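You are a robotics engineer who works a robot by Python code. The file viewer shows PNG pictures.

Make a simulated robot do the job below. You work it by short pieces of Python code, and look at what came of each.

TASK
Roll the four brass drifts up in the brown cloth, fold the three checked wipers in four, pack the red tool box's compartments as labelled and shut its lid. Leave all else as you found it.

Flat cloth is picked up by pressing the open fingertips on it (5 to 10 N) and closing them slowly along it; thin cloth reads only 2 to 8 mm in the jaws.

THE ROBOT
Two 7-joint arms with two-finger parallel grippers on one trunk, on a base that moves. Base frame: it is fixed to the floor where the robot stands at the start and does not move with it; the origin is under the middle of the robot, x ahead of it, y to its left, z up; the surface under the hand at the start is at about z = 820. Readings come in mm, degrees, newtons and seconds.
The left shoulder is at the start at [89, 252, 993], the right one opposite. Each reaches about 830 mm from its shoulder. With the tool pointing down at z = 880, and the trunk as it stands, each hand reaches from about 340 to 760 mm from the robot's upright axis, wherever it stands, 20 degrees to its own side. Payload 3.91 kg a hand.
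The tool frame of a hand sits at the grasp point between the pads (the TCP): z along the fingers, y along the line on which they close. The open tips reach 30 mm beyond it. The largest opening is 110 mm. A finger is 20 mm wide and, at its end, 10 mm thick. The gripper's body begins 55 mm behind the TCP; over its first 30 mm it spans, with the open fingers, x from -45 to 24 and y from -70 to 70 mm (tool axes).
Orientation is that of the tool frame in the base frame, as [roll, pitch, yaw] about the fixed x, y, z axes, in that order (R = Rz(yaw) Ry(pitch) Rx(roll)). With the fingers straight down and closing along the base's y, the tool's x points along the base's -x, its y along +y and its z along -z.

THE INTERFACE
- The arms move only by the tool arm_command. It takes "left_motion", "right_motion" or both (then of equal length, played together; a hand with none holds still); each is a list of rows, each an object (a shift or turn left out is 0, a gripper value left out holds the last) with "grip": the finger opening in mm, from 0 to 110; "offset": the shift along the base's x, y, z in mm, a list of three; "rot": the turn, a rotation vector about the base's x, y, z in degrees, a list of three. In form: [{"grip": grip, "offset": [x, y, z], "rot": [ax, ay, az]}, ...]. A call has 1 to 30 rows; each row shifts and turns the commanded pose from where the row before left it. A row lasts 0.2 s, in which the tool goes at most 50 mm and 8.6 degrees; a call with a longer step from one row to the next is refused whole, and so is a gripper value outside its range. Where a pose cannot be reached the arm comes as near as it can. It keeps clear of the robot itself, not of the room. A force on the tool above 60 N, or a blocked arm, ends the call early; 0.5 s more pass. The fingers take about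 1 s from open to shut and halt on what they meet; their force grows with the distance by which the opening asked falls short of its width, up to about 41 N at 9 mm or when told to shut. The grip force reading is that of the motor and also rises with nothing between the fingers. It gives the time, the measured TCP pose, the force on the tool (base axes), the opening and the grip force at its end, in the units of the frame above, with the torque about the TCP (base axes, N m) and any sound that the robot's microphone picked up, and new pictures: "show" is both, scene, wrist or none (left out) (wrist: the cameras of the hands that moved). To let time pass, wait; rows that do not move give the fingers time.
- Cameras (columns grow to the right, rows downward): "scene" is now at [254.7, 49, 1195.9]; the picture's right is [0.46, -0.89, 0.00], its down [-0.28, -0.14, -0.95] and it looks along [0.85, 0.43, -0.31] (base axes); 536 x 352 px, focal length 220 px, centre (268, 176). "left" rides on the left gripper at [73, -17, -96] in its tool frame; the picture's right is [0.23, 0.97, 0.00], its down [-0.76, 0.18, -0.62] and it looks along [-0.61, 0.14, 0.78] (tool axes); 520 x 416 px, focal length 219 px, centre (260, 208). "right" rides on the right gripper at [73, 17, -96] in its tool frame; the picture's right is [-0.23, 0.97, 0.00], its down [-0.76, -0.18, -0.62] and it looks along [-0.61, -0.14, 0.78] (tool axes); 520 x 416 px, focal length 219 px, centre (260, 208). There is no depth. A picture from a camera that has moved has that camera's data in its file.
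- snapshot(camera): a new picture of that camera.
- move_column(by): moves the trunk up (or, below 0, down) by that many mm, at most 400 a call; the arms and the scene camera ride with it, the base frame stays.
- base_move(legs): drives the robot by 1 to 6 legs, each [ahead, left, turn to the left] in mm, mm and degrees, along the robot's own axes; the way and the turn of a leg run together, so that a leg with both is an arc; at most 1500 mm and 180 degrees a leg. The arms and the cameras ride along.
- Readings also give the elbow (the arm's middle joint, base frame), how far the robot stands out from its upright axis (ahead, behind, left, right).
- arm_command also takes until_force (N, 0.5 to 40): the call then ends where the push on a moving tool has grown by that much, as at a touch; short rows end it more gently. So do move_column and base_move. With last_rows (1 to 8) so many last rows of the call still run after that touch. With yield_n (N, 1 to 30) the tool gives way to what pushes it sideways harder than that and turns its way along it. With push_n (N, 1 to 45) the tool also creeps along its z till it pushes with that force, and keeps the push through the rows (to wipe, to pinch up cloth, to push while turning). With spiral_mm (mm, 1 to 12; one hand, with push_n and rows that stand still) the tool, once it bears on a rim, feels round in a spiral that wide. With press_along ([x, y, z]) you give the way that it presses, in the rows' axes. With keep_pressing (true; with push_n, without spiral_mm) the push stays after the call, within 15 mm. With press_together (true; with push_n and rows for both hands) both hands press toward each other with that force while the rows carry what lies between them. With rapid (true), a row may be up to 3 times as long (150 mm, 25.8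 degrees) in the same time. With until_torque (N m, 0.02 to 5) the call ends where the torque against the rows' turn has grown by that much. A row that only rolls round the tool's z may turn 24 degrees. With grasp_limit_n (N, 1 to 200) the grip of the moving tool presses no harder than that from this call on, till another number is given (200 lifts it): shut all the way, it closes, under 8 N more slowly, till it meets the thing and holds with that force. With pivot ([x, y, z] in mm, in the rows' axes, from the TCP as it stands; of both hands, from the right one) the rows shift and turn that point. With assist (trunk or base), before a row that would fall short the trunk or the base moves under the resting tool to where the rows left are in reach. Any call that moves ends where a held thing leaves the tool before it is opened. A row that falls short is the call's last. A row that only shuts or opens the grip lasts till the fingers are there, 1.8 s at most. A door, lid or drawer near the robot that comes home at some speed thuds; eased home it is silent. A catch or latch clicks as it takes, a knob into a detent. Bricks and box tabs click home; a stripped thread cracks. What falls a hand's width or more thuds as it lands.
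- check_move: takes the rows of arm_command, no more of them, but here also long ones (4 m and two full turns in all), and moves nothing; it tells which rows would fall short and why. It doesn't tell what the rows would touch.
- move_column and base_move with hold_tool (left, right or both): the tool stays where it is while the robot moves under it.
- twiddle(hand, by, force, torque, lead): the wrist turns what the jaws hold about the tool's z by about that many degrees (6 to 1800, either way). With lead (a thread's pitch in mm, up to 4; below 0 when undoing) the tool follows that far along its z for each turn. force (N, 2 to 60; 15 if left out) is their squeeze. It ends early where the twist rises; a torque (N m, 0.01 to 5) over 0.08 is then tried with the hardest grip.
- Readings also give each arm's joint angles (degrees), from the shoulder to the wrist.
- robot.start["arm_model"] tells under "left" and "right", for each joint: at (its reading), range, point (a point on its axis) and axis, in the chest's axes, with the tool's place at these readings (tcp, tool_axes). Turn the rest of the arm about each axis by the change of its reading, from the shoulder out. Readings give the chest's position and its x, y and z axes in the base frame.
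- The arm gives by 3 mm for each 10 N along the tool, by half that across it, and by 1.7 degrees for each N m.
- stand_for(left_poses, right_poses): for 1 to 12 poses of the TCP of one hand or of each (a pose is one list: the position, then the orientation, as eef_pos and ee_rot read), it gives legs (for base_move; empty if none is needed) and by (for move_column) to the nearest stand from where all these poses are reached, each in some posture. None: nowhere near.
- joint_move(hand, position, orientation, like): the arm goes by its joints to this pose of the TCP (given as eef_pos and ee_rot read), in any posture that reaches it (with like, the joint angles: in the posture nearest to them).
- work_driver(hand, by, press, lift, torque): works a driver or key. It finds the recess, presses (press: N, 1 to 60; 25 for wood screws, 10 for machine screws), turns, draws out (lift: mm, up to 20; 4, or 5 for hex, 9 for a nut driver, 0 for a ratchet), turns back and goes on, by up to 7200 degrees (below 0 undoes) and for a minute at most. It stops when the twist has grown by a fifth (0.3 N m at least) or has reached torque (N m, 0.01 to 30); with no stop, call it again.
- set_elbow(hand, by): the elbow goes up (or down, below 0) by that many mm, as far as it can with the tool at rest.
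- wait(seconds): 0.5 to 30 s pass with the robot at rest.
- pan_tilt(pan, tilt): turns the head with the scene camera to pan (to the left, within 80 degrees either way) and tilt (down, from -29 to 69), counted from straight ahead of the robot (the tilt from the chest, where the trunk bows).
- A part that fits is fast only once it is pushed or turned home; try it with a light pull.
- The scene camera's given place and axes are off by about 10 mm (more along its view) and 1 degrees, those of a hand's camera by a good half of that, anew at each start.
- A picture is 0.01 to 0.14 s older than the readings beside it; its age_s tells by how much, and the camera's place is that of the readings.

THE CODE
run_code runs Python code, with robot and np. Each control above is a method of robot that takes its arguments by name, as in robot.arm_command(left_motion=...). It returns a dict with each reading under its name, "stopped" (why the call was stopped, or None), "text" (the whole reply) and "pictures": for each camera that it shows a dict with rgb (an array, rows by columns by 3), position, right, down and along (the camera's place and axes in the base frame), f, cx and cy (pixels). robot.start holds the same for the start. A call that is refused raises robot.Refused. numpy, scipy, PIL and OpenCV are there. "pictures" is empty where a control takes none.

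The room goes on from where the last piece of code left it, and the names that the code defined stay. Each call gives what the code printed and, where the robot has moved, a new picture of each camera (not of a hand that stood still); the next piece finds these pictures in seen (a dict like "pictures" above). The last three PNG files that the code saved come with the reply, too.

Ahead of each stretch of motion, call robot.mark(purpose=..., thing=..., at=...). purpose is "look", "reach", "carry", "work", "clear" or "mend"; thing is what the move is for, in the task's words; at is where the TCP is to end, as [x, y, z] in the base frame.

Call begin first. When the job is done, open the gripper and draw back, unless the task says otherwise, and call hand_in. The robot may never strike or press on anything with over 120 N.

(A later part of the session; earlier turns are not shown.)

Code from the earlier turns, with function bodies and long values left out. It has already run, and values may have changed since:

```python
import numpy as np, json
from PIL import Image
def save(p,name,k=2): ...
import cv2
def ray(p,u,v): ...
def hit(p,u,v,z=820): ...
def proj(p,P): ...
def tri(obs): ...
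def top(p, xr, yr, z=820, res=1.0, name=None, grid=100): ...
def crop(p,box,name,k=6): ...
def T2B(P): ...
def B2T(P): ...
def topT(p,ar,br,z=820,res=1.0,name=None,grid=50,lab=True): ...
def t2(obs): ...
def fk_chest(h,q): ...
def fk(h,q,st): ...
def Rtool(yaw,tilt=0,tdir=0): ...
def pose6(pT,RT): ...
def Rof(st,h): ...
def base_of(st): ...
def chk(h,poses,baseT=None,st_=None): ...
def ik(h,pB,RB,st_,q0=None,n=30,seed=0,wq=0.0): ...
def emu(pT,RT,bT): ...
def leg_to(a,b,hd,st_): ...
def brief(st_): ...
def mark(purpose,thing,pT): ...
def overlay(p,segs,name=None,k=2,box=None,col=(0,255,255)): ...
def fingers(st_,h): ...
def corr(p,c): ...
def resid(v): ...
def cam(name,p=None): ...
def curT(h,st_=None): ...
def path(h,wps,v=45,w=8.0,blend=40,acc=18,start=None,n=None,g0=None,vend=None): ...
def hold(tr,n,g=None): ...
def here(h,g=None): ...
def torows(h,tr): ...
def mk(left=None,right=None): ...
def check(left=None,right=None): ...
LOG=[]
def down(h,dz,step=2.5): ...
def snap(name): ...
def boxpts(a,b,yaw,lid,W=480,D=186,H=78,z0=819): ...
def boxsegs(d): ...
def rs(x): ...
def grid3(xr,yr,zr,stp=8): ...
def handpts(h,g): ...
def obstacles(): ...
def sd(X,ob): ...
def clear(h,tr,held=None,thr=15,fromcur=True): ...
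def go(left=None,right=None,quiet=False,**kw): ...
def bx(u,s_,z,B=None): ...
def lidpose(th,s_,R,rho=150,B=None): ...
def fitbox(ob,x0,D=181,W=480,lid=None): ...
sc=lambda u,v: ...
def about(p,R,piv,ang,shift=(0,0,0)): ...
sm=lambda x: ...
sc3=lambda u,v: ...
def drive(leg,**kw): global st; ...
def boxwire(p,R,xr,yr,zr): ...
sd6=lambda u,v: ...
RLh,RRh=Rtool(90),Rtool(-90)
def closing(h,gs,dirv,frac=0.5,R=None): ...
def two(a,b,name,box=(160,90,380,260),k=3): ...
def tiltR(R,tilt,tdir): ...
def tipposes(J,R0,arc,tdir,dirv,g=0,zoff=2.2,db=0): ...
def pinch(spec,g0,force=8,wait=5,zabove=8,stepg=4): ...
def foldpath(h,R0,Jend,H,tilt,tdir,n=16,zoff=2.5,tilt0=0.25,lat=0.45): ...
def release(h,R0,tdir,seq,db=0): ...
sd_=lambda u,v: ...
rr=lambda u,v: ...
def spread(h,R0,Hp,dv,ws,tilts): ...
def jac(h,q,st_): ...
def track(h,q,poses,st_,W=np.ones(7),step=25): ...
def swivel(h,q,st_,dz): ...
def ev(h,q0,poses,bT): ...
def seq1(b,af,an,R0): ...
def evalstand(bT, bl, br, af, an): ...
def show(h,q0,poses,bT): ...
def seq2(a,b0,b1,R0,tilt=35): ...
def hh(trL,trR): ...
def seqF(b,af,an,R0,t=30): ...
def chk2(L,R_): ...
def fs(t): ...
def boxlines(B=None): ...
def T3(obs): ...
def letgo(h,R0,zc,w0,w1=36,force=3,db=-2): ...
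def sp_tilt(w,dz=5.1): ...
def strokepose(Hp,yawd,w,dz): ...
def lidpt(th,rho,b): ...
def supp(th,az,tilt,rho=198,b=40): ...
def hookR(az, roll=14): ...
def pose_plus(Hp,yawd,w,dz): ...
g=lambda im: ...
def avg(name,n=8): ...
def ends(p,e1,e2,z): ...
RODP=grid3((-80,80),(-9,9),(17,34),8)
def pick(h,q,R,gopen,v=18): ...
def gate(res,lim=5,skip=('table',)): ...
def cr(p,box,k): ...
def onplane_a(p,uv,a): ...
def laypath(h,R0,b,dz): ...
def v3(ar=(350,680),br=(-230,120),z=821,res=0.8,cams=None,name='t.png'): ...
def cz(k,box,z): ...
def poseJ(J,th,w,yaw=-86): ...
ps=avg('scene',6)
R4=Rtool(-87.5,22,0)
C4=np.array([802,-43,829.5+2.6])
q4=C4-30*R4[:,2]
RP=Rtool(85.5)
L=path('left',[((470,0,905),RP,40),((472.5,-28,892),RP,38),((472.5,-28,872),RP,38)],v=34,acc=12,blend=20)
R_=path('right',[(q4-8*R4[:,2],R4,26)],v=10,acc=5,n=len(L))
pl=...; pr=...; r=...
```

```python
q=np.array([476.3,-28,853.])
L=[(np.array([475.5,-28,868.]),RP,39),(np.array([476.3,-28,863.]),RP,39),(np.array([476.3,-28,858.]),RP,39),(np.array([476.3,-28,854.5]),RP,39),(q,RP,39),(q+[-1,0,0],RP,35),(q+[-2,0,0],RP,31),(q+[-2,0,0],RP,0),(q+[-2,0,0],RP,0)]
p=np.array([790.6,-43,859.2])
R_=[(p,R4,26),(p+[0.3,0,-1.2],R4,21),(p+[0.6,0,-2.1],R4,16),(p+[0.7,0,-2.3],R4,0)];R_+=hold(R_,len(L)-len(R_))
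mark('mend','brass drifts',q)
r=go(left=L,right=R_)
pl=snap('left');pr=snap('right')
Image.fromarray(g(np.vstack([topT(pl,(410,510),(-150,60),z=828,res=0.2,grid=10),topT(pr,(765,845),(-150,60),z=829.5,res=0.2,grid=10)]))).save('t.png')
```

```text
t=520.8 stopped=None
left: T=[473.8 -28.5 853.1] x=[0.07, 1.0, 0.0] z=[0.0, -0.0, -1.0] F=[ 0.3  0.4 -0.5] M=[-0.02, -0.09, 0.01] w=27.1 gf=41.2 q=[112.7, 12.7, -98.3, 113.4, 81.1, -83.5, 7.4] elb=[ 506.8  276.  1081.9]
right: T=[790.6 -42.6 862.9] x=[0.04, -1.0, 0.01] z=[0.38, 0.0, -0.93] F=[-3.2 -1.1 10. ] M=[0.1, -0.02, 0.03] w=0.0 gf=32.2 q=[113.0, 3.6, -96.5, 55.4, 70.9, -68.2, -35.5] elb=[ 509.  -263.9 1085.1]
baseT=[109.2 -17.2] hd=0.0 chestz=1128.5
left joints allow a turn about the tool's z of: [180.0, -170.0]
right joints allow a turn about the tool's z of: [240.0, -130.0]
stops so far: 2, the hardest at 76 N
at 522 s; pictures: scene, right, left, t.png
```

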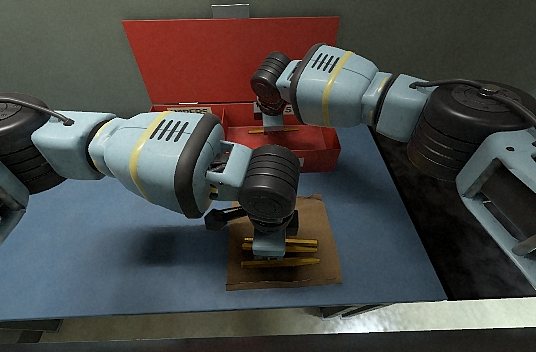

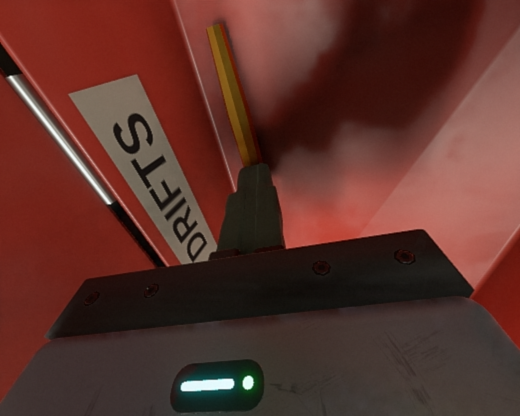

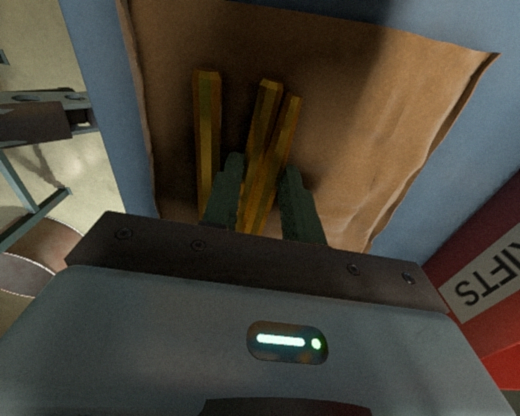

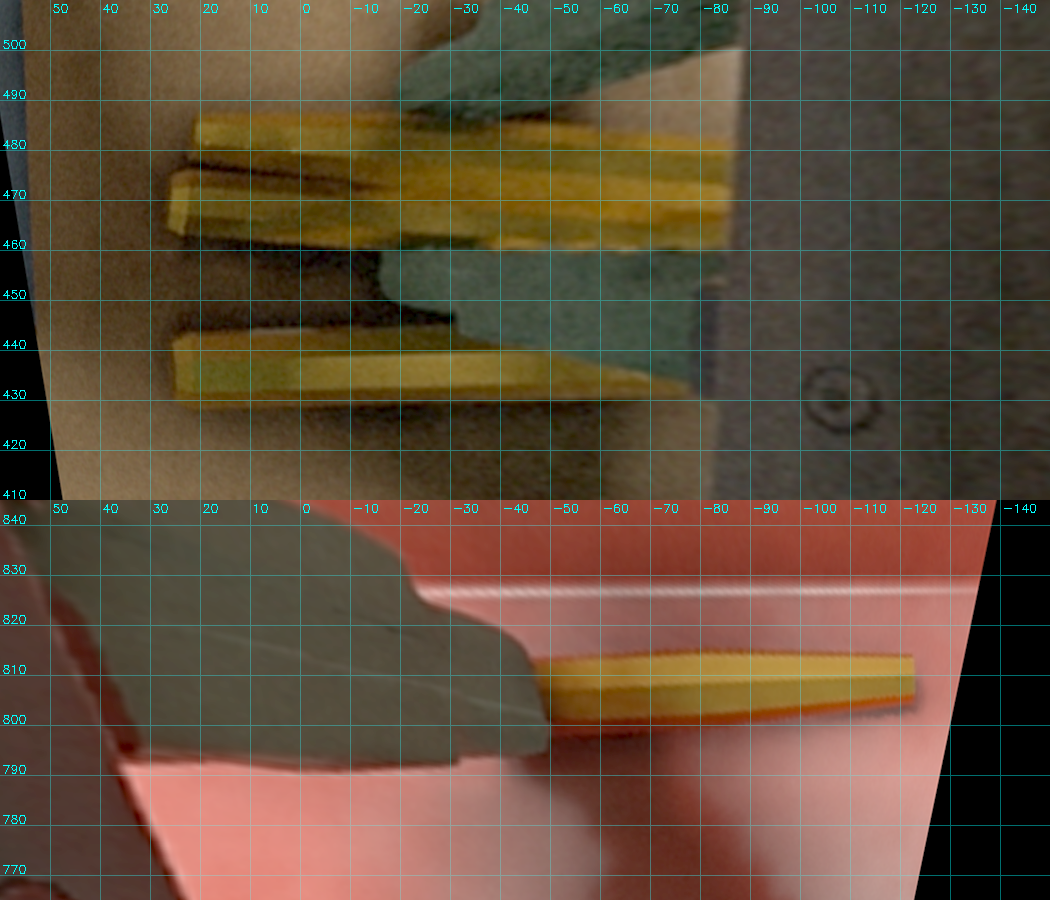

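```python
def poseC(C,th,w,yaw=-87.5):
    R=Rtool(yaw,th,0);return (np.array(C,float)-30*R[:,2],R,float(w))
R_=[poseC((801.5,-43,839),22.5,0),poseC((803,-43,845),24.5,0),poseC((808,-43,848),27.5,0),poseC((815,-43,849),30.5,0),poseC((819,-43,847),32,0),poseC((820,-43,843),32,0)]
D=[poseC((820,-43,z),32,0) for z in np.arange(841,830,-1.5)]
p,_=curT('left')
L=path('left',[(p+[0,0,30],RP,0),((468,135,900),RLh,0)],v=38,acc=11,blend=25)
R_+=hold(R_,len(L)-len(R_))
print(hh(L,R_));gate(clear('left',L,held=grid3((-100,60),(-15,15),(17,34),8)));clear('right',R_+D,thr=20)
if check(left=L,right=R_) and check(right=R_+D):
    mark('mend','brass drift',D[-1][0])
    r=go(left=L,right=R_)
    pr=snap('right');pl=snap('left')
    Image.fromarray(g(topT(pr,(765,845),(-150,60),z=835,res=0.2,grid=10))).save('t.png')
```

```text
[128, 121, 116, 110, 108, 118, 132, 141, 143]
left clearance: {'fing-table': (11.9, 1), 'held-table': (7.9, 1)}
right clearance: {'fing-back': (6.0, 17), 'fing-table': (7.0, 17), 'body-lid': (12.7, 17)}
rows 9 every row is in reach
rows 17 every row is in reach
t=525.9 stopped=None
left: T=[468.9 135.8 898.7] x=[0.01, 1.0, 0.0] z=[-0.01, 0.0, -1.0] F=[-0.5  1.  -3.6] M=[-0.04, -0.09, 0.01] w=27.1 gf=41.2 q=[118.2, 43.9, -96.0, 133.4, 86.0, -85.8, -0.6] elb=[ 439.3  441.3 1114.9]
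right: T=[804.9 -43.4 862.3] x=[0.04, -1.0, 0.03] z=[0.53, -0.01, -0.85] F=[-0.  -0.1 -0.8] M=[0.03, -0.04, 0.01] w=0.0 gf=31.0 q=[113.1, 5.3, -99.3, 60.4, 60.9, -63.2, -27.3] elb=[ 509.4 -273.6 1082.9]
baseT=[109.1 -17.3] hd=0.0 chestz=1128.1
left joints allow a turn about the tool's z of: [170.0, -170.0]
right joints allow a turn about the tool's z of: [240.0, -150.0]
stops so far: 2, the hardest at 76 N
at 527 s; pictures: scene, right, left, t.png
```

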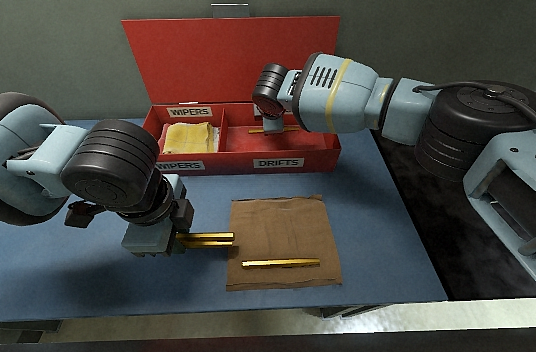

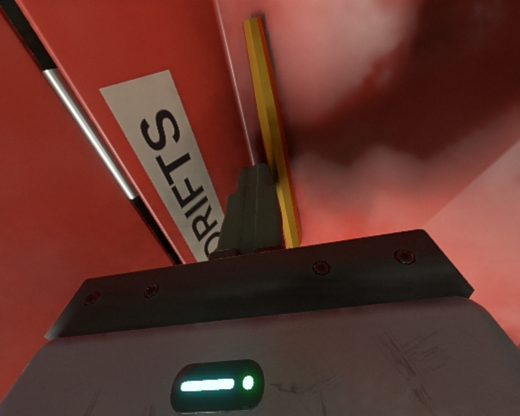

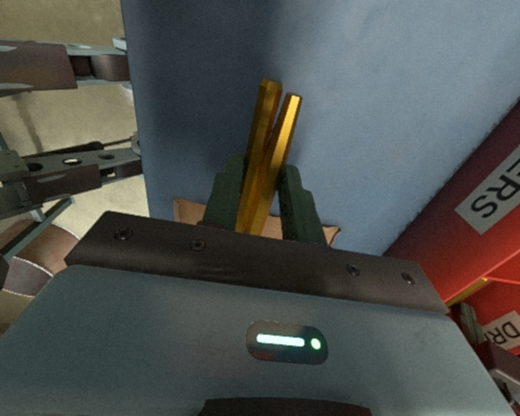

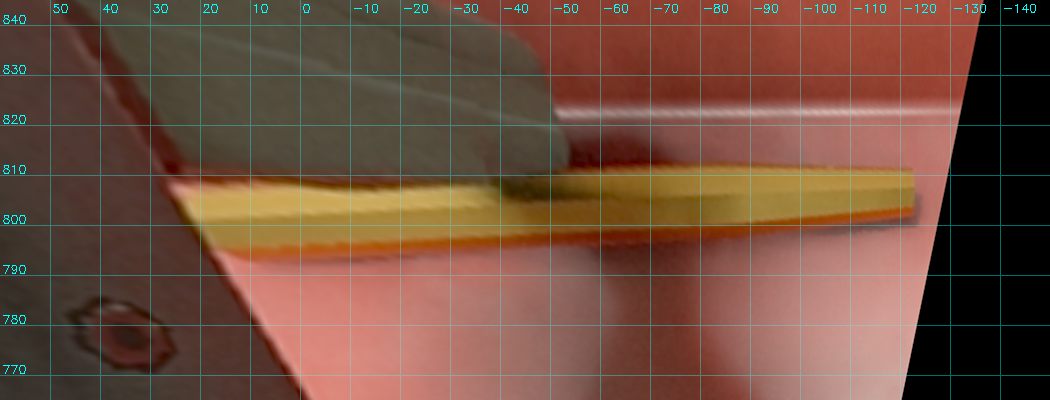

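```python
R_=[poseC((a_,-43-0.03*(820-a_),828.3+10*np.sin(np.radians(th))+dz),th,0) for a_,th,dz in [(820,32,1.5),(818,31.5,0),(814,30.5,0),(809,29,0),(803,27,0),(797,25,0),(791,23,0),(785,21,0),(780,19.5,0),(776,18,0),(774,17.5,0)]]
RV=Rtool(-87.5)
R_+=[poseC((776,-44,838),15,0),poseC((774,-44,847),10,14),poseC((767,-44,851),5,24),poseC((760,-44,850),1,30),poseC((758,-44,848),0,30)]
gate(clear('right',R_,thr=20),lim=4)
if check(right=R_):
    mark('mend','brass drift',R_[-1][0])
    r=go(right=R_)
    pr=snap('right')
    Image.fromarray(g(topT(pr,(715,825),(-150,60),z=829,res=0.2,grid=10))).save('t.png')
```

```text
right clearance: {'fing-back': (6.0, 1), 'fing-table': (10.1, 4), 'body-front': (17.9, 11), 'body-lid': (13.8, 1)}
rows 16 every row is in reach
t=532.4 stopped=None
left: T=[469.  135.3 898.9] x=[0.01, 1.0, 0.0] z=[-0.01, 0.0, -1.0] F=[-0.3  0.7 -3.9] M=[-0.01, -0.04, 0.01] w=27.1 gf=40.6 q=[118.2, 43.8, -96.0, 133.4, 86.0, -85.9, -0.5] elb=[ 439.   440.3 1115. ]
right: T=[758.3 -43.8 878.5] x=[0.04, -1.0, 0.0] z=[-0.0, -0.0, -1.0] F=[ 0.4 -0.   0.1] M=[-0.01, 0.06, 0.01] w=30.0 gf=0.1 q=[113.0, -4.1, -88.6, 36.2, 85.6, -86.9, -52.2] elb=[ 505.4 -218.8 1088.1]
baseT=[109.2 -17.2] hd=0.0 chestz=1128.1
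right joints allow a turn about the tool's z of: [220.0, -120.0]
stops so far: 2, the hardest at 76 N
at 533 s; pictures: scene, right, t.png
```

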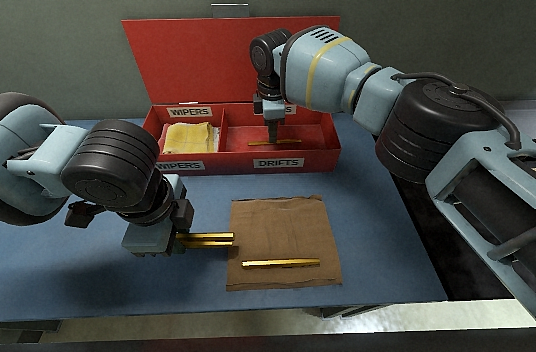

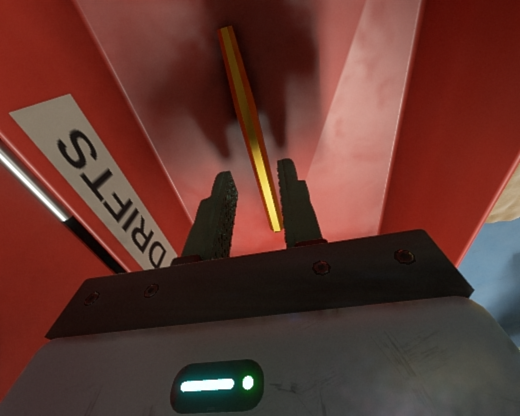

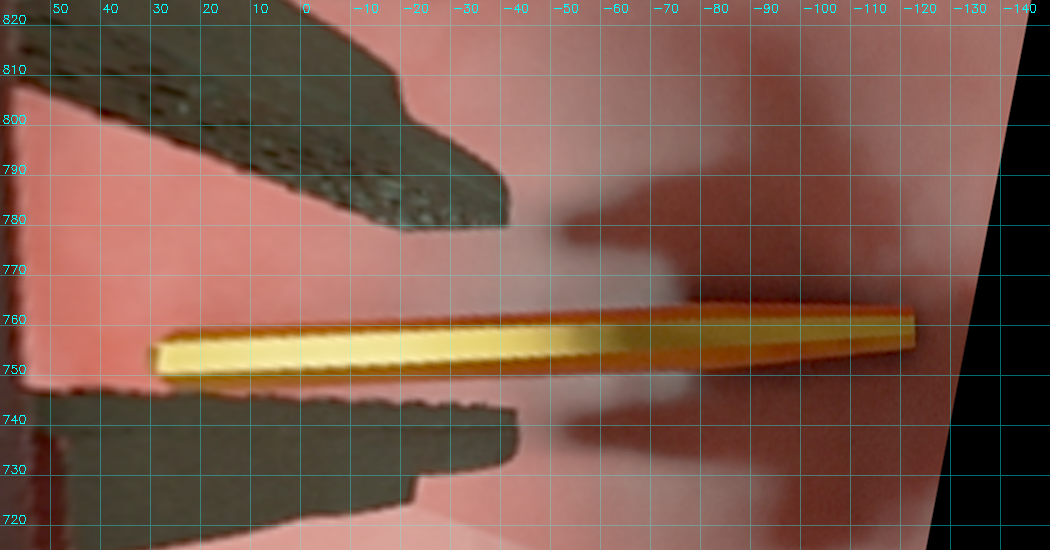

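```python
q=np.array([756.3,-44,854.3])
R_=path('right',[(q,RV,26)],v=12,acc=7)+[(q,RV,19),(q,RV,0),(q,RV,0)]
gate(clear('right',R_,thr=20))
mark('mend','brass drift',q)
r=go(right=R_)
pr=snap('right')
Image.fromarray(g(topT(pr,(715,800),(-150,60),z=829,res=0.2,grid=10))).save('t.png')
```

```text
right clearance: {'fing-table': (6.3, 7), 'body-back': (14.5, 7), 'body-lid': (12.8, 7)}
t=535.4 stopped=None
left: T=[469.  135.3 898.9] x=[0.01, 1.0, 0.0] z=[-0.01, 0.0, -1.0] F=[-0.8  0.7 -3.8] M=[0.02, -0.11, 0.0] w=27.1 gf=41.0 q=[118.0, 43.8, -96.1, 133.3, 85.9, -85.8, -0.6] elb=[ 439.   440.3 1115. ]
right: T=[756.2 -44.1 853.7] x=[0.04, -1.0, 0.0] z=[0.01, -0.0, -1.0] F=[ 0.3 -0.1  0. ] M=[0.0, 0.07, 0.01] w=12.2 gf=40.5 q=[111.4, -3.7, -91.8, 37.0, 86.6, -83.5, -51.4] elb=[ 504.5 -220.9 1079. ]
baseT=[109.2 -17.2] hd=0.0 chestz=1128.8
right joints allow a turn about the tool's z of: [220.0, -120.0]
stops so far: 2, the hardest at 76 N
at 536 s; pictures: scene, right, t.png
```

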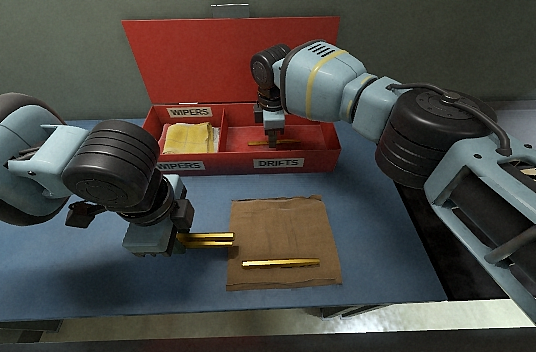

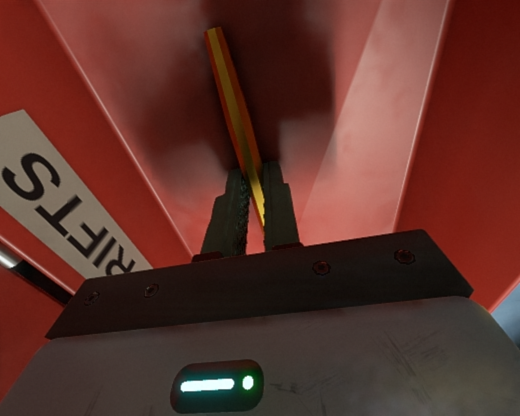

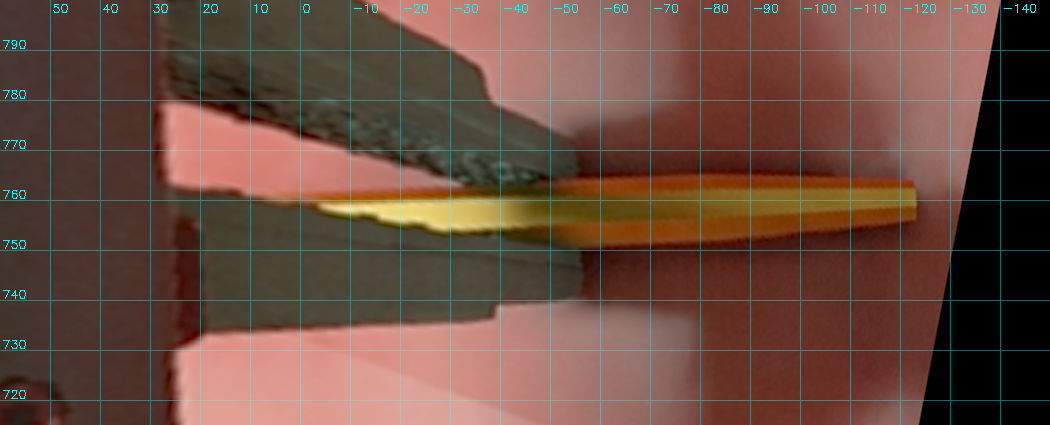

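```python
p,R0=curT('right');RS=Rtool(-89.5)
R_=path('right',[(p+[-22,0,108],R0,0),((520,-52,962),RS,0),((463,-51.5,912),RS,0),((462.5,-51.5,859),RS,0)],v=45,acc=12,blend=40)
gate(clear('right',R_,held=RODP,thr=20));print(hh(here('left'),R_))
# the left hand's pair reaches to b=38 at z 868-882; the carried drift ends at b=22
if check(right=R_):
    mark('mend','brass drift',(462.5,-51.5,853))
    go(right=R_,quiet=True)
    r=go(right=down('right',8,1.6),until_force=2.5)
    pr=snap('right')
    Image.fromarray(g(topT(pr,(385,500),(-170,60),z=826,res=0.2,grid=10))).save('t.png')
```

```text
right clearance: {'fing-table': (11.0, 14), 'body-lid': (16.8, 1), 'held-table': (7.0, 14)}
[170, 166, 161, 152, 132, 109, 86, 69, 57, 56, 56, 56, 56, 56]
rows 14 every row is in reach
t=542.9 stopped=None
left: T=[469.  135.4 898.9] x=[0.01, 1.0, 0.0] z=[-0.01, 0.0, -1.0] F=[-0.4  0.4 -3.3] M=[0.05, -0.04, 0.0] w=27.1 gf=40.9 q=[118.1, 43.8, -96.1, 133.3, 85.9, -85.8, -0.6] elb=[ 439.   440.3 1115. ]
right: T=[462.9 -51.6 850.9] x=[0.01, -1.0, -0.0] z=[-0.01, 0.0, -1.0] F=[ 0.5 -0.1 -0.8] M=[-0.01, 0.07, 0.0] w=12.2 gf=40.5 q=[109.8, 20.0, -96.5, 120.7, 78.5, -85.8, 10.8] elb=[ 494.8 -358.2 1068. ]
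baseT=[109.2 -17.2] hd=0.0 chestz=1128.7
right joints allow a turn about the tool's z of: [170.0, -180.0]
stops so far: 2, the hardest at 76 N
at 543 s; pictures: scene, right, t.png
```

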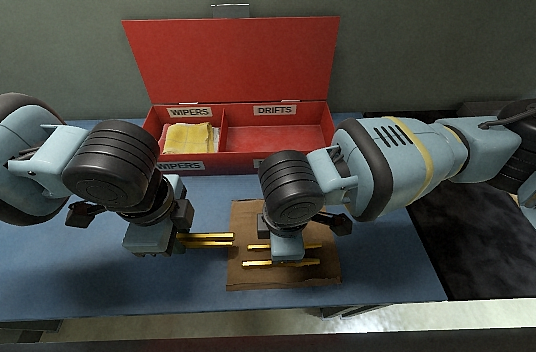

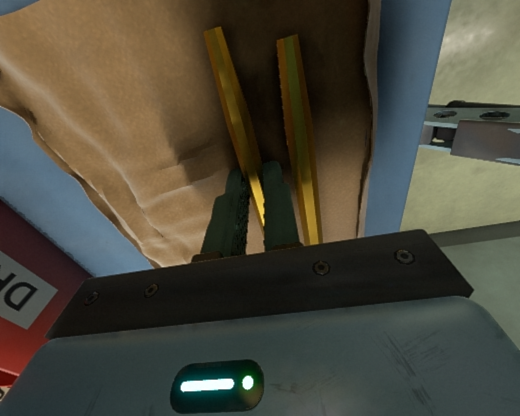

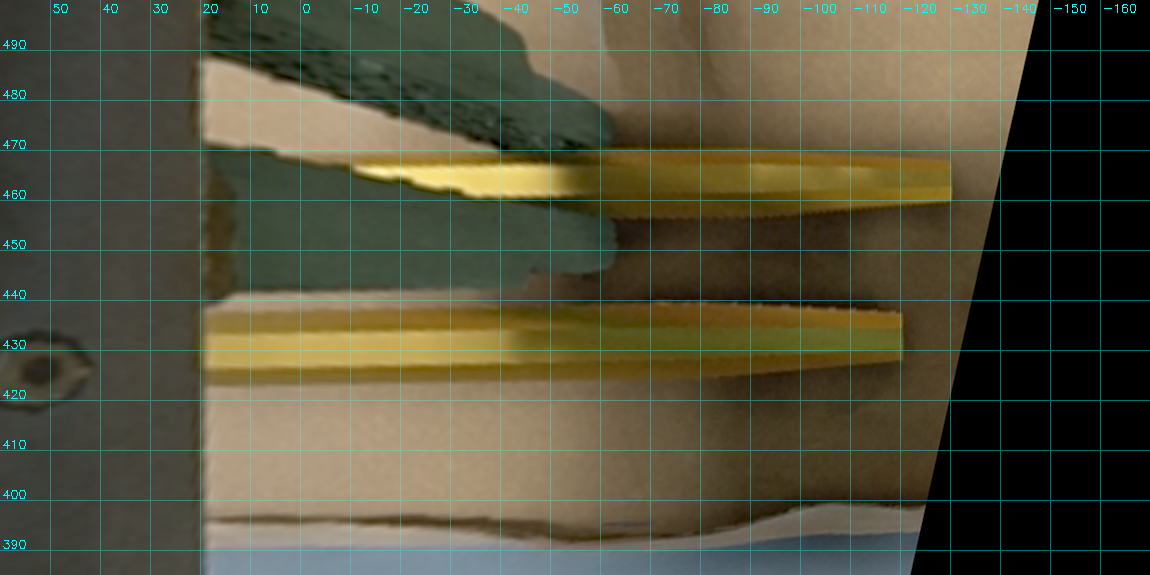

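```python
p=np.array([462.8,-46.5,851.2]);q=np.array([447,-48,852.])
R_=[(np.array([462.8,-49,851.6]),RS,0),(p,RS,0),(p,RS,15),(p+[0,0,1],RS,19),(p+[0,0,11],RS,20),(p+[-2,0,20],RS,27),(p+[-9,-0.5,21],RS,43),(p+[-14.5,-1,19],RS,55),(q+[0,0,12],RS,57),(q+[0,0,4],RS,57),(q,RS,57)]
R_+=[(q+[dx,0,0],RS,float(w_)) for dx,w_ in ((1,50),(2,43),(3,37),(4,31),(4,0),(4,0))]
mark('mend','brass drifts',q)
r=go(right=R_)
pr=snap('right')
Image.fromarray(g(topT(pr,(385,500),(-170,60),z=826,res=0.2,grid=10))).save('t.png')
```

```text
t=552.9 stopped=None
left: T=[469.  135.3 898.9] x=[0.01, 1.0, 0.0] z=[-0.01, 0.0, -1.0] F=[-0.1  0.5 -3.4] M=[0.02, -0.01, 0.0] w=27.1 gf=40.4 q=[118.0, 43.8, -96.1, 133.3, 85.9, -85.8, -0.6] elb=[ 439.   440.3 1115. ]
right: T=[450.8 -47.6 851.7] x=[0.01, -1.0, 0.0] z=[0.0, -0.0, -1.0] F=[-0.4 -0.1 -0.3] M=[0.01, 0.04, 0.01] w=27.1 gf=40.4 q=[110.1, 18.7, -97.1, 122.2, 78.3, -86.0, 13.6] elb=[ 497.5 -351.4 1070.1]
baseT=[109.2 -17.2] hd=0.0 chestz=1128.8
right joints allow a turn about the tool's z of: [170.0, -180.0]
stops so far: 2, the hardest at 76 N
at 553 s; pictures: scene, right, t.png
```

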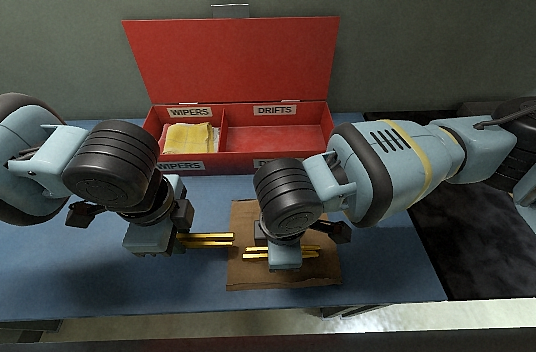

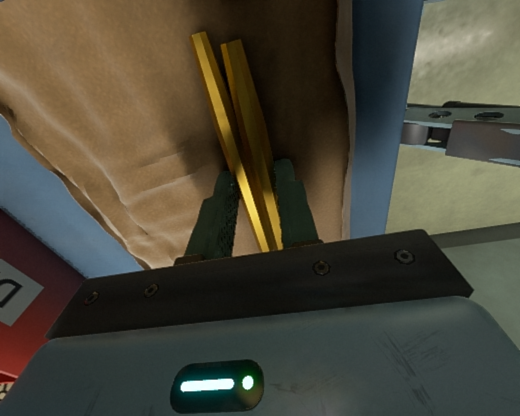

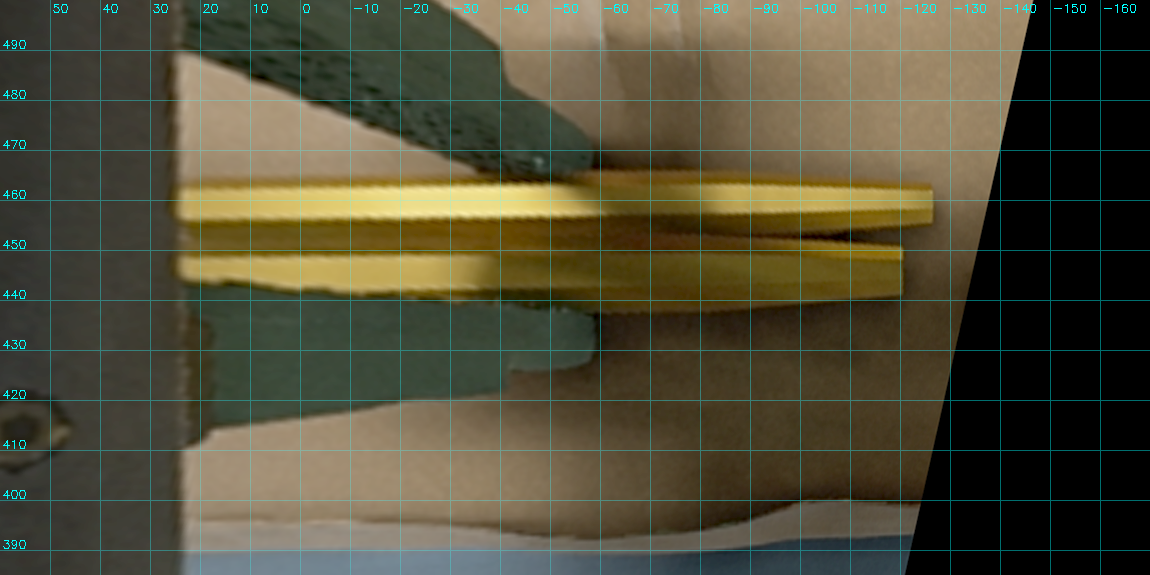

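```python
p=np.array([450.8,-47.6,851.7]);q=np.array([463.3,-48,851.5])
R_=[(p+[0,0,3],RS,0),(p+[4,0,5],RS,0),(p+[9,0,5],RS,0),(q+[0,0,3.5],RS,0),(q+[0,0,1.2],RS,0),(q,RS,0),(q,RS,0),(q,RS,30),(q,RS,35),(q+[0,0,4],RS,39)]
R_+=path('right',[(q+[0,0,40],RS,44),((452,-192,900),RRh,64)],start=R_[-1][:2],g0=39,v=42,acc=14,blend=25)
RT=Rtool(90.8)
Lm=path('left',[((468.5,-20,896),RT,0),((468.5,-28.5,876),RT,0)],v=32,acc=10,blend=20)
L=here('left')*14+Lm
R_+=hold(R_,len(L)-len(R_))
print(len(L),hh(L,R_))
if check(left=L,right=R_):
    mark('mend','brass drifts',(468.5,-28.5,866))
    r=go(left=L,right=R_)
    pl=snap('left');pr=snap('right');ps=snap('scene')
    Image.fromarray(g(np.vstack([topT(pl,(440,500),(-130,50),z=826.3,res=0.17,grid=10),topT(pl,(440,500),(-130,50),z=826.3+23,res=0.17,grid=10)]))).save('t.png')
    Image.fromarray(cr(pr,(190,150,330,260),7)).save('r.png')
```

```text
23 [52, 52, 52, 53, 53, 53, 53, 53, 53, 53, 53, 54, 76, 110, 138, 152, 144, 121, 91, 62, 41, 35, 33]
rows 23 every row is in reach
t=560.6 stopped=None
left: T=[468.2 -28.4 876. ] x=[-0.01, 1.0, -0.0] z=[0.0, 0.0, -1.0] F=[-0.   0.9 -3.6] M=[-0.04, -0.01, 0.0] w=27.1 gf=41.2 q=[114.5, 12.8, -96.2, 115.3, 83.6, -85.2, 13.8] elb=[ 508.   276.6 1095.1]
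right: T=[ 451.9 -192.5  900.1] x=[0.01, -1.0, -0.01] z=[0.0, 0.01, -1.0] F=[ 0.3 -0.1 -0.1] M=[0.0, 0.04, 0.01] w=64.0 gf=0.0 q=[115.5, 48.1, -93.7, 137.9, 84.3, -87.3, -0.5] elb=[ 419.5 -499.6 1105.9]
baseT=[109.2 -17.2] hd=0.0 chestz=1129.1
left joints allow a turn about the tool's z of: [180.0, -160.0]
right joints allow a turn about the tool's z of: [170.0, -170.0]
stops so far: 2, the hardest at 76 N
at 562 s; pictures: scene, right, left, t.png, r.png
```

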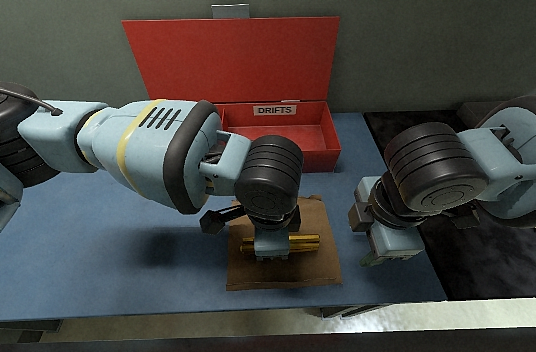

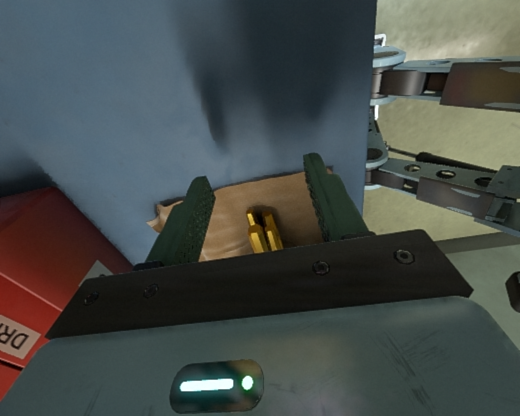

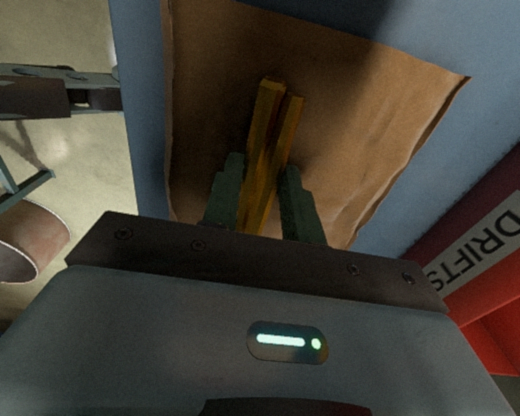

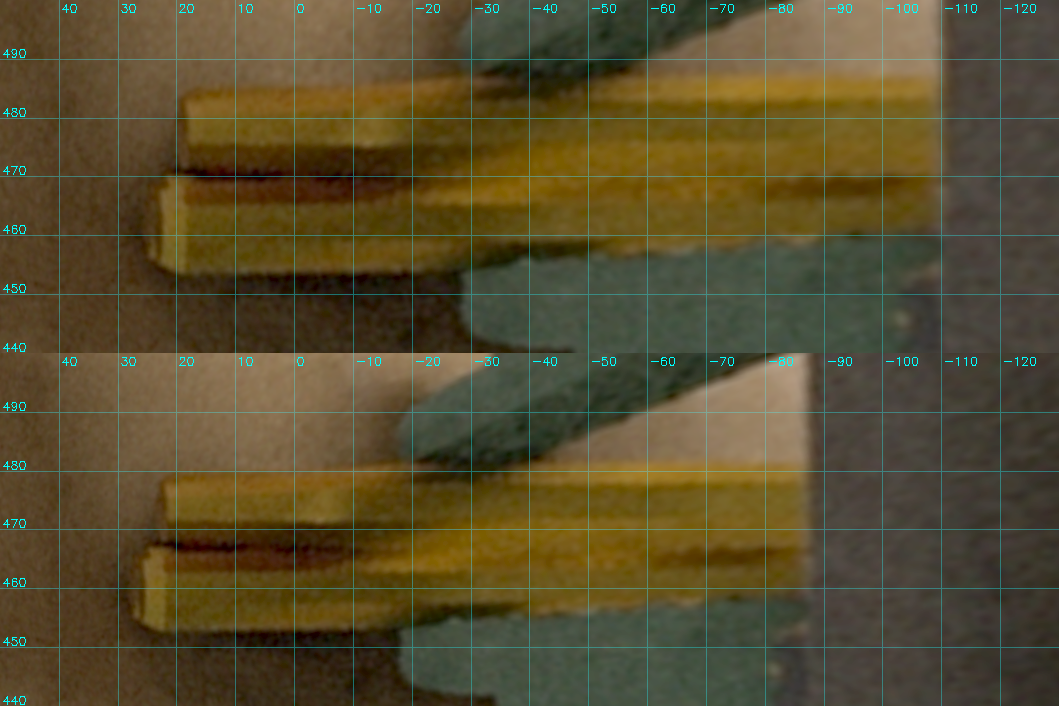

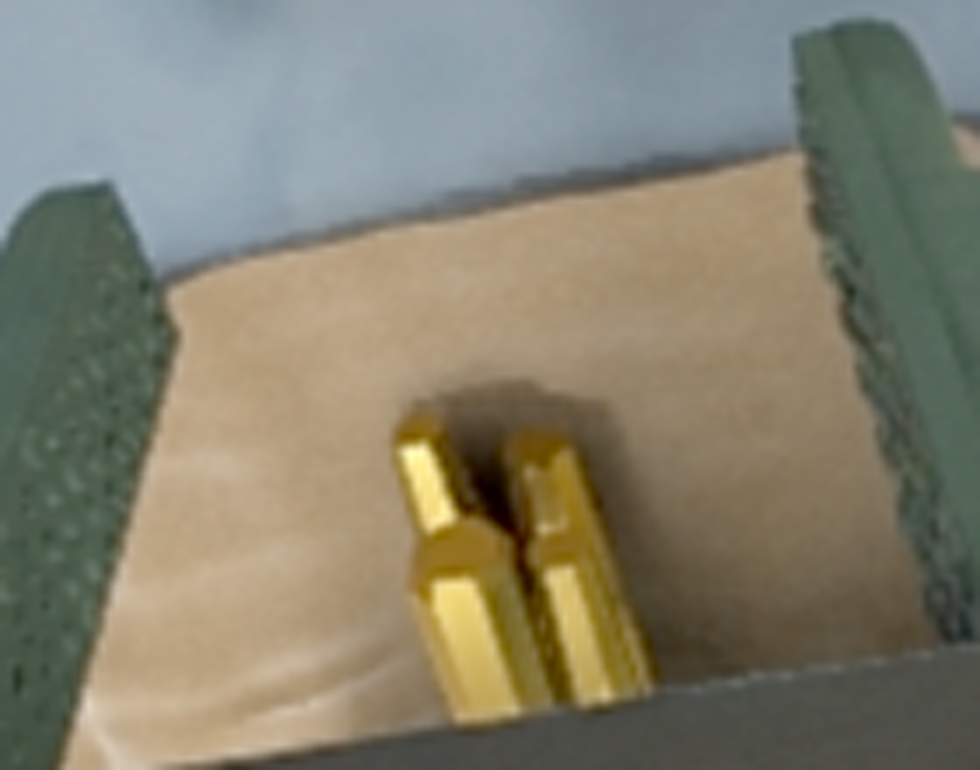

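```python
def onplane_b(p,uv,b):
    d=np.array(p['along'])+np.array(p['right'])*(uv[0]-p['cx'])/p['f']+np.array(p['down'])*(uv[1]-p['cy'])/p['f']
    o=B2T(p['position']);dT=B2T(np.array(p['position'])+d)-o
    return o+dT*(b-o[1])/dT[1]
for nm,(x,y),b in (('D4',(418,428),-126),('N',(538,447),-120),('F',(463,552),-128),('M',(555,552),-124)):
    print(nm,onplane_b(pr,(190+x/7,150+y/7),b).round(1))
Image.fromarray(g(np.vstack([topT(ps,(435,495),(-140,50),z=827,res=0.2,grid=10),topT(ps,(435,495),(-140,50),z=850,res=0.2,grid=10)]))).save('t.png')
```

```text
D4 [ 476.1 -126.   822.1]
N [ 459.2 -120.   823.9]
F [ 468.1 -128.   852. ]
M [ 456.5 -124.   850.6]
at 562 s; pictures: t.png
```

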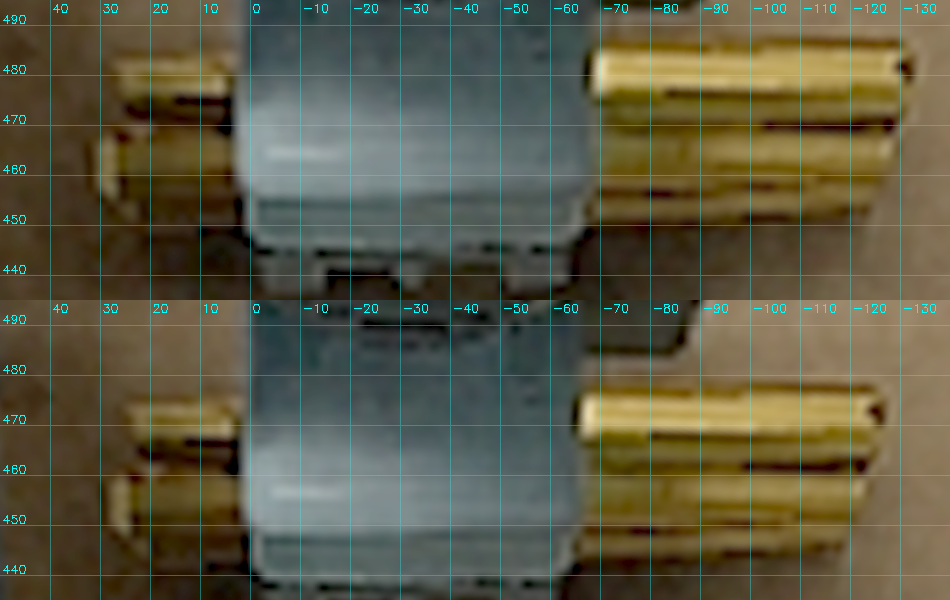

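```python
pr=avg('right',6);pl=avg('left',6)
def endview(p,b,ar=(440,495),zr=(812,865),res=0.08):
    A,Z=np.meshgrid(np.arange(ar[0],ar[1],res),np.arange(zr[1],zr[0],-res))
    uv,w=proj(p,T2B(np.stack([A,np.full_like(A,b),Z],-1)))
    im=np.ascontiguousarray(g(cv2.remap(p['rgb'],(uv[...,0]-0.5).astype(np.float32),(uv[...,1]-0.5).astype(np.float32),cv2.INTER_CUBIC)))
    ov=im.copy()
    for a in range(int(np.ceil(ar[0]/5)*5),ar[1],5):
        c=int((a-ar[0])/res);cv2.line(ov,(c,0),(c,im.shape[0]),(0,255,255),1)
        if a%10==0:
            for q_ in (im,ov): cv2.putText(q_,str(a),(c+2,12),0,0.45,(0,255,255),1)
    for z in range(int(np.ceil(zr[0]/5)*5),zr[1],5):
        c=int((zr[1]-z)/res);cv2.line(ov,(0,c),(im.shape[1],c),(0,255,255),1)
        if z%10==0:
            for q_ in (im,ov): cv2.putText(q_,str(z),(2,c-2),0,0.45,(0,255,255),1)
    return cv2.addWeighted(im,0.7,ov,0.3,0)
Image.fromarray(endview(pr,-124)).save('r.png')
im=topT(pl,(440,500),(-110,50),z=826.3,res=0.15,grid=10).astype(float)
Image.fromarray(np.clip((im/im.max())**0.6*280,0,255).astype(np.uint8)).save('t.png')
print(B2T(pr['position']),B2T(pl['position']))
```

```text
[ 431.7 -266.3  996.8] [448.2  42.  980.7]
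at 566 s; pictures: r.png, t.png
```

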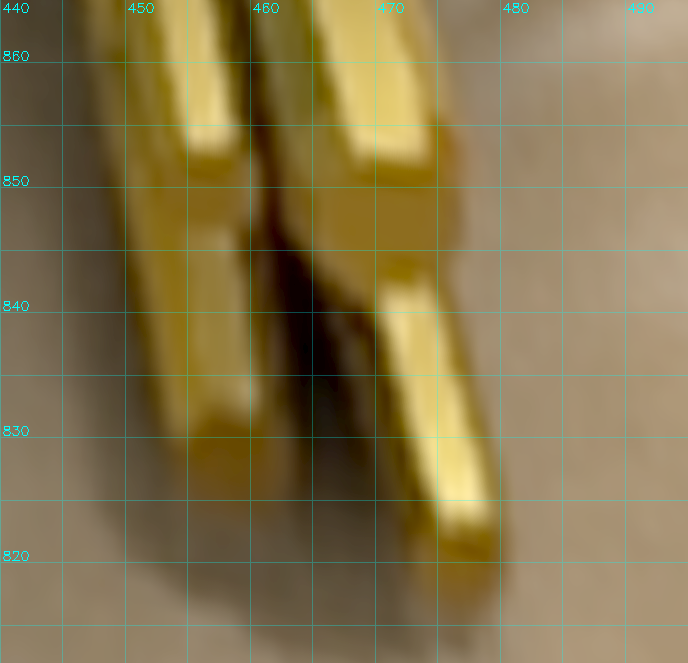

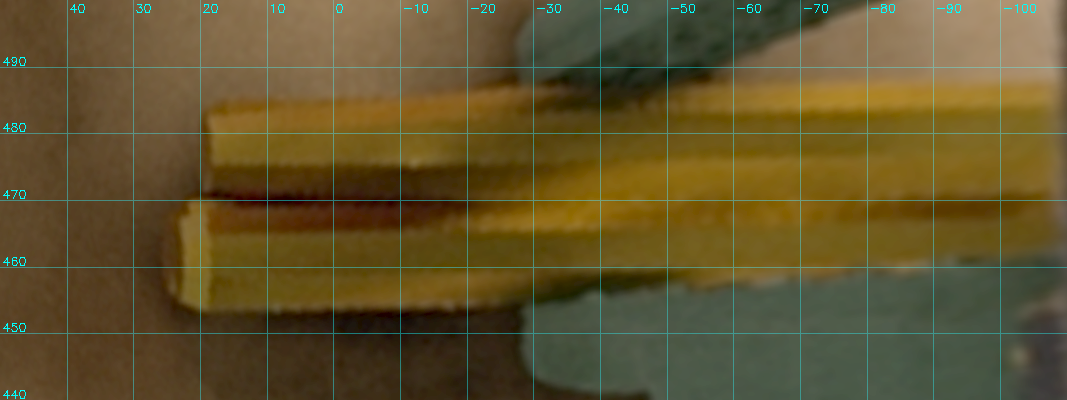

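```python
RT=Rtool(91.1,4,180)
rows=[(np.array([470.5,-28.4,875.5]),Rtool(91,2,180),0),(np.array([472.9,-28.4,873.]),RT,0)]+[(np.array([472.9,-28.4,z]),RT,0) for z in (870.5,868.5,867,865.7,864.4,863.1,861.8)]
r=go(left=rows,until_force=3)
pr=avg('right',3)
Image.fromarray(endview(pr,-124)).save('r.png')
```

```text
t=570.7 stopped=stopped in row 9 (left hand): the force on the tool changed by as much as was asked; the commanded pose now lies on the row's line, as far along as the tool got
left: T=[472.5 -28.3 866.3] x=[-0.02, 1.0, -0.0] z=[-0.06, -0.0, -1.0] F=[-0.1  0.4 -1.7] M=[-0.05, -0.05, 0.01] w=27.1 gf=41.6 q=[112.7, 13.3, -95.9, 112.3, 85.7, -84.6, 10.9] elb=[ 506.9  279.3 1084. ]
right: T=[ 451.8 -192.5  900.1] x=[0.0, -1.0, -0.01] z=[0.0, 0.01, -1.0] F=[ 0.2 -0.1  0. ] M=[0.0, 0.04, 0.01] w=64.0 gf=0.0 q=[115.5, 48.2, -93.6, 137.9, 84.3, -87.3, -0.5] elb=[ 419.5 -499.6 1105.9]
baseT=[109.1 -17.3] hd=0.0 chestz=1129.1
left joints allow a turn about the tool's z of: [180.0, -160.0]
stops so far: 2, the hardest at 76 N
stopped in row 9 (left hand): the force on the tool changed by as much as was asked; the commanded pose now lies on the row's line, as far along as the tool got
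at 572 s; pictures: scene, left, r.png
```

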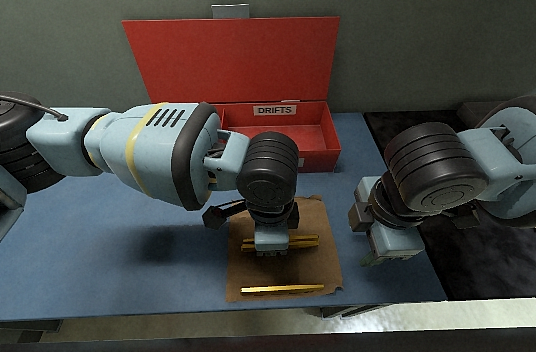

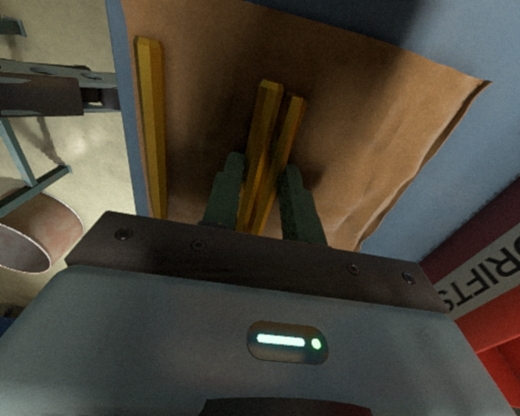

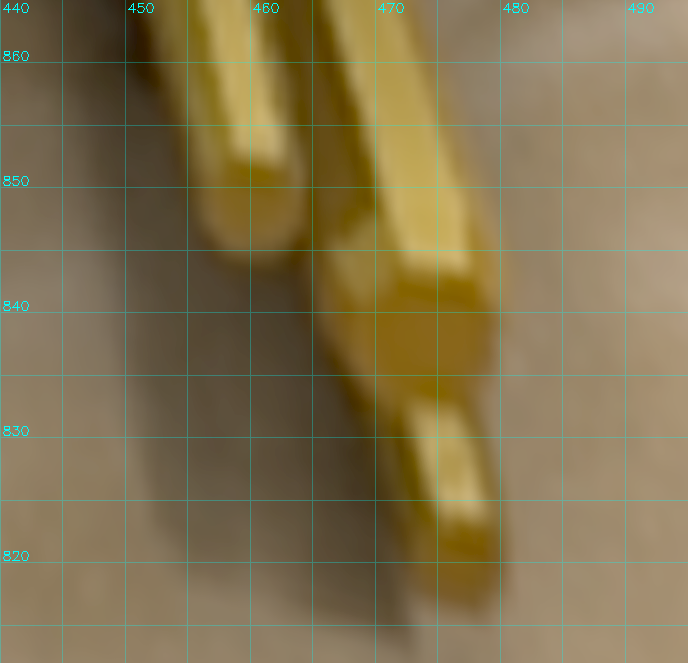

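```python
ps=avg('scene',5);pl=avg('left',3);pr=avg('right',3)
Image.fromarray(g(topT(ps,(345,600),(-175,75),z=824,res=0.28,grid=10))).save('t.png')
Image.fromarray(g(np.hstack([topT(pl,(345,500),(-100,75),z=824,res=0.28,grid=10),topT(pr,(345,500),(-175,-60),z=824,res=0.28,grid=10)]))).save('l.png')
S=sorted({(s_[h+'_grip_width'],round(s_[h+'_grip_force'])) for s_ in LOG for h in ('left','right') if 0<s_[h+'_grip_width']<12 and s_[h+'_grip_force']>2})
print(S)
```

```text
[(1.7, 30), (1.7, 41), (2.0, 5), (2.0, 6), (2.0, 41), (2.3, 5), (2.3, 6), (2.3, 40), (2.3, 41), (2.6, 5), (2.6, 6), (2.6, 7), (3.0, 40), (3.0, 41), (3.3, 5), (3.3, 41), (5.6, 5), (5.6, 8), (5.9, 14), (6.9, 8), (7.9, 10), (7.9, 11), (7.9, 40), (8.2, 35), (8.2, 40), (8.6, 16), (8.6, 36), (8.6, 41), (11.2, 41), (11.2, 42)]
at 576 s; pictures: t.png, l.png
```

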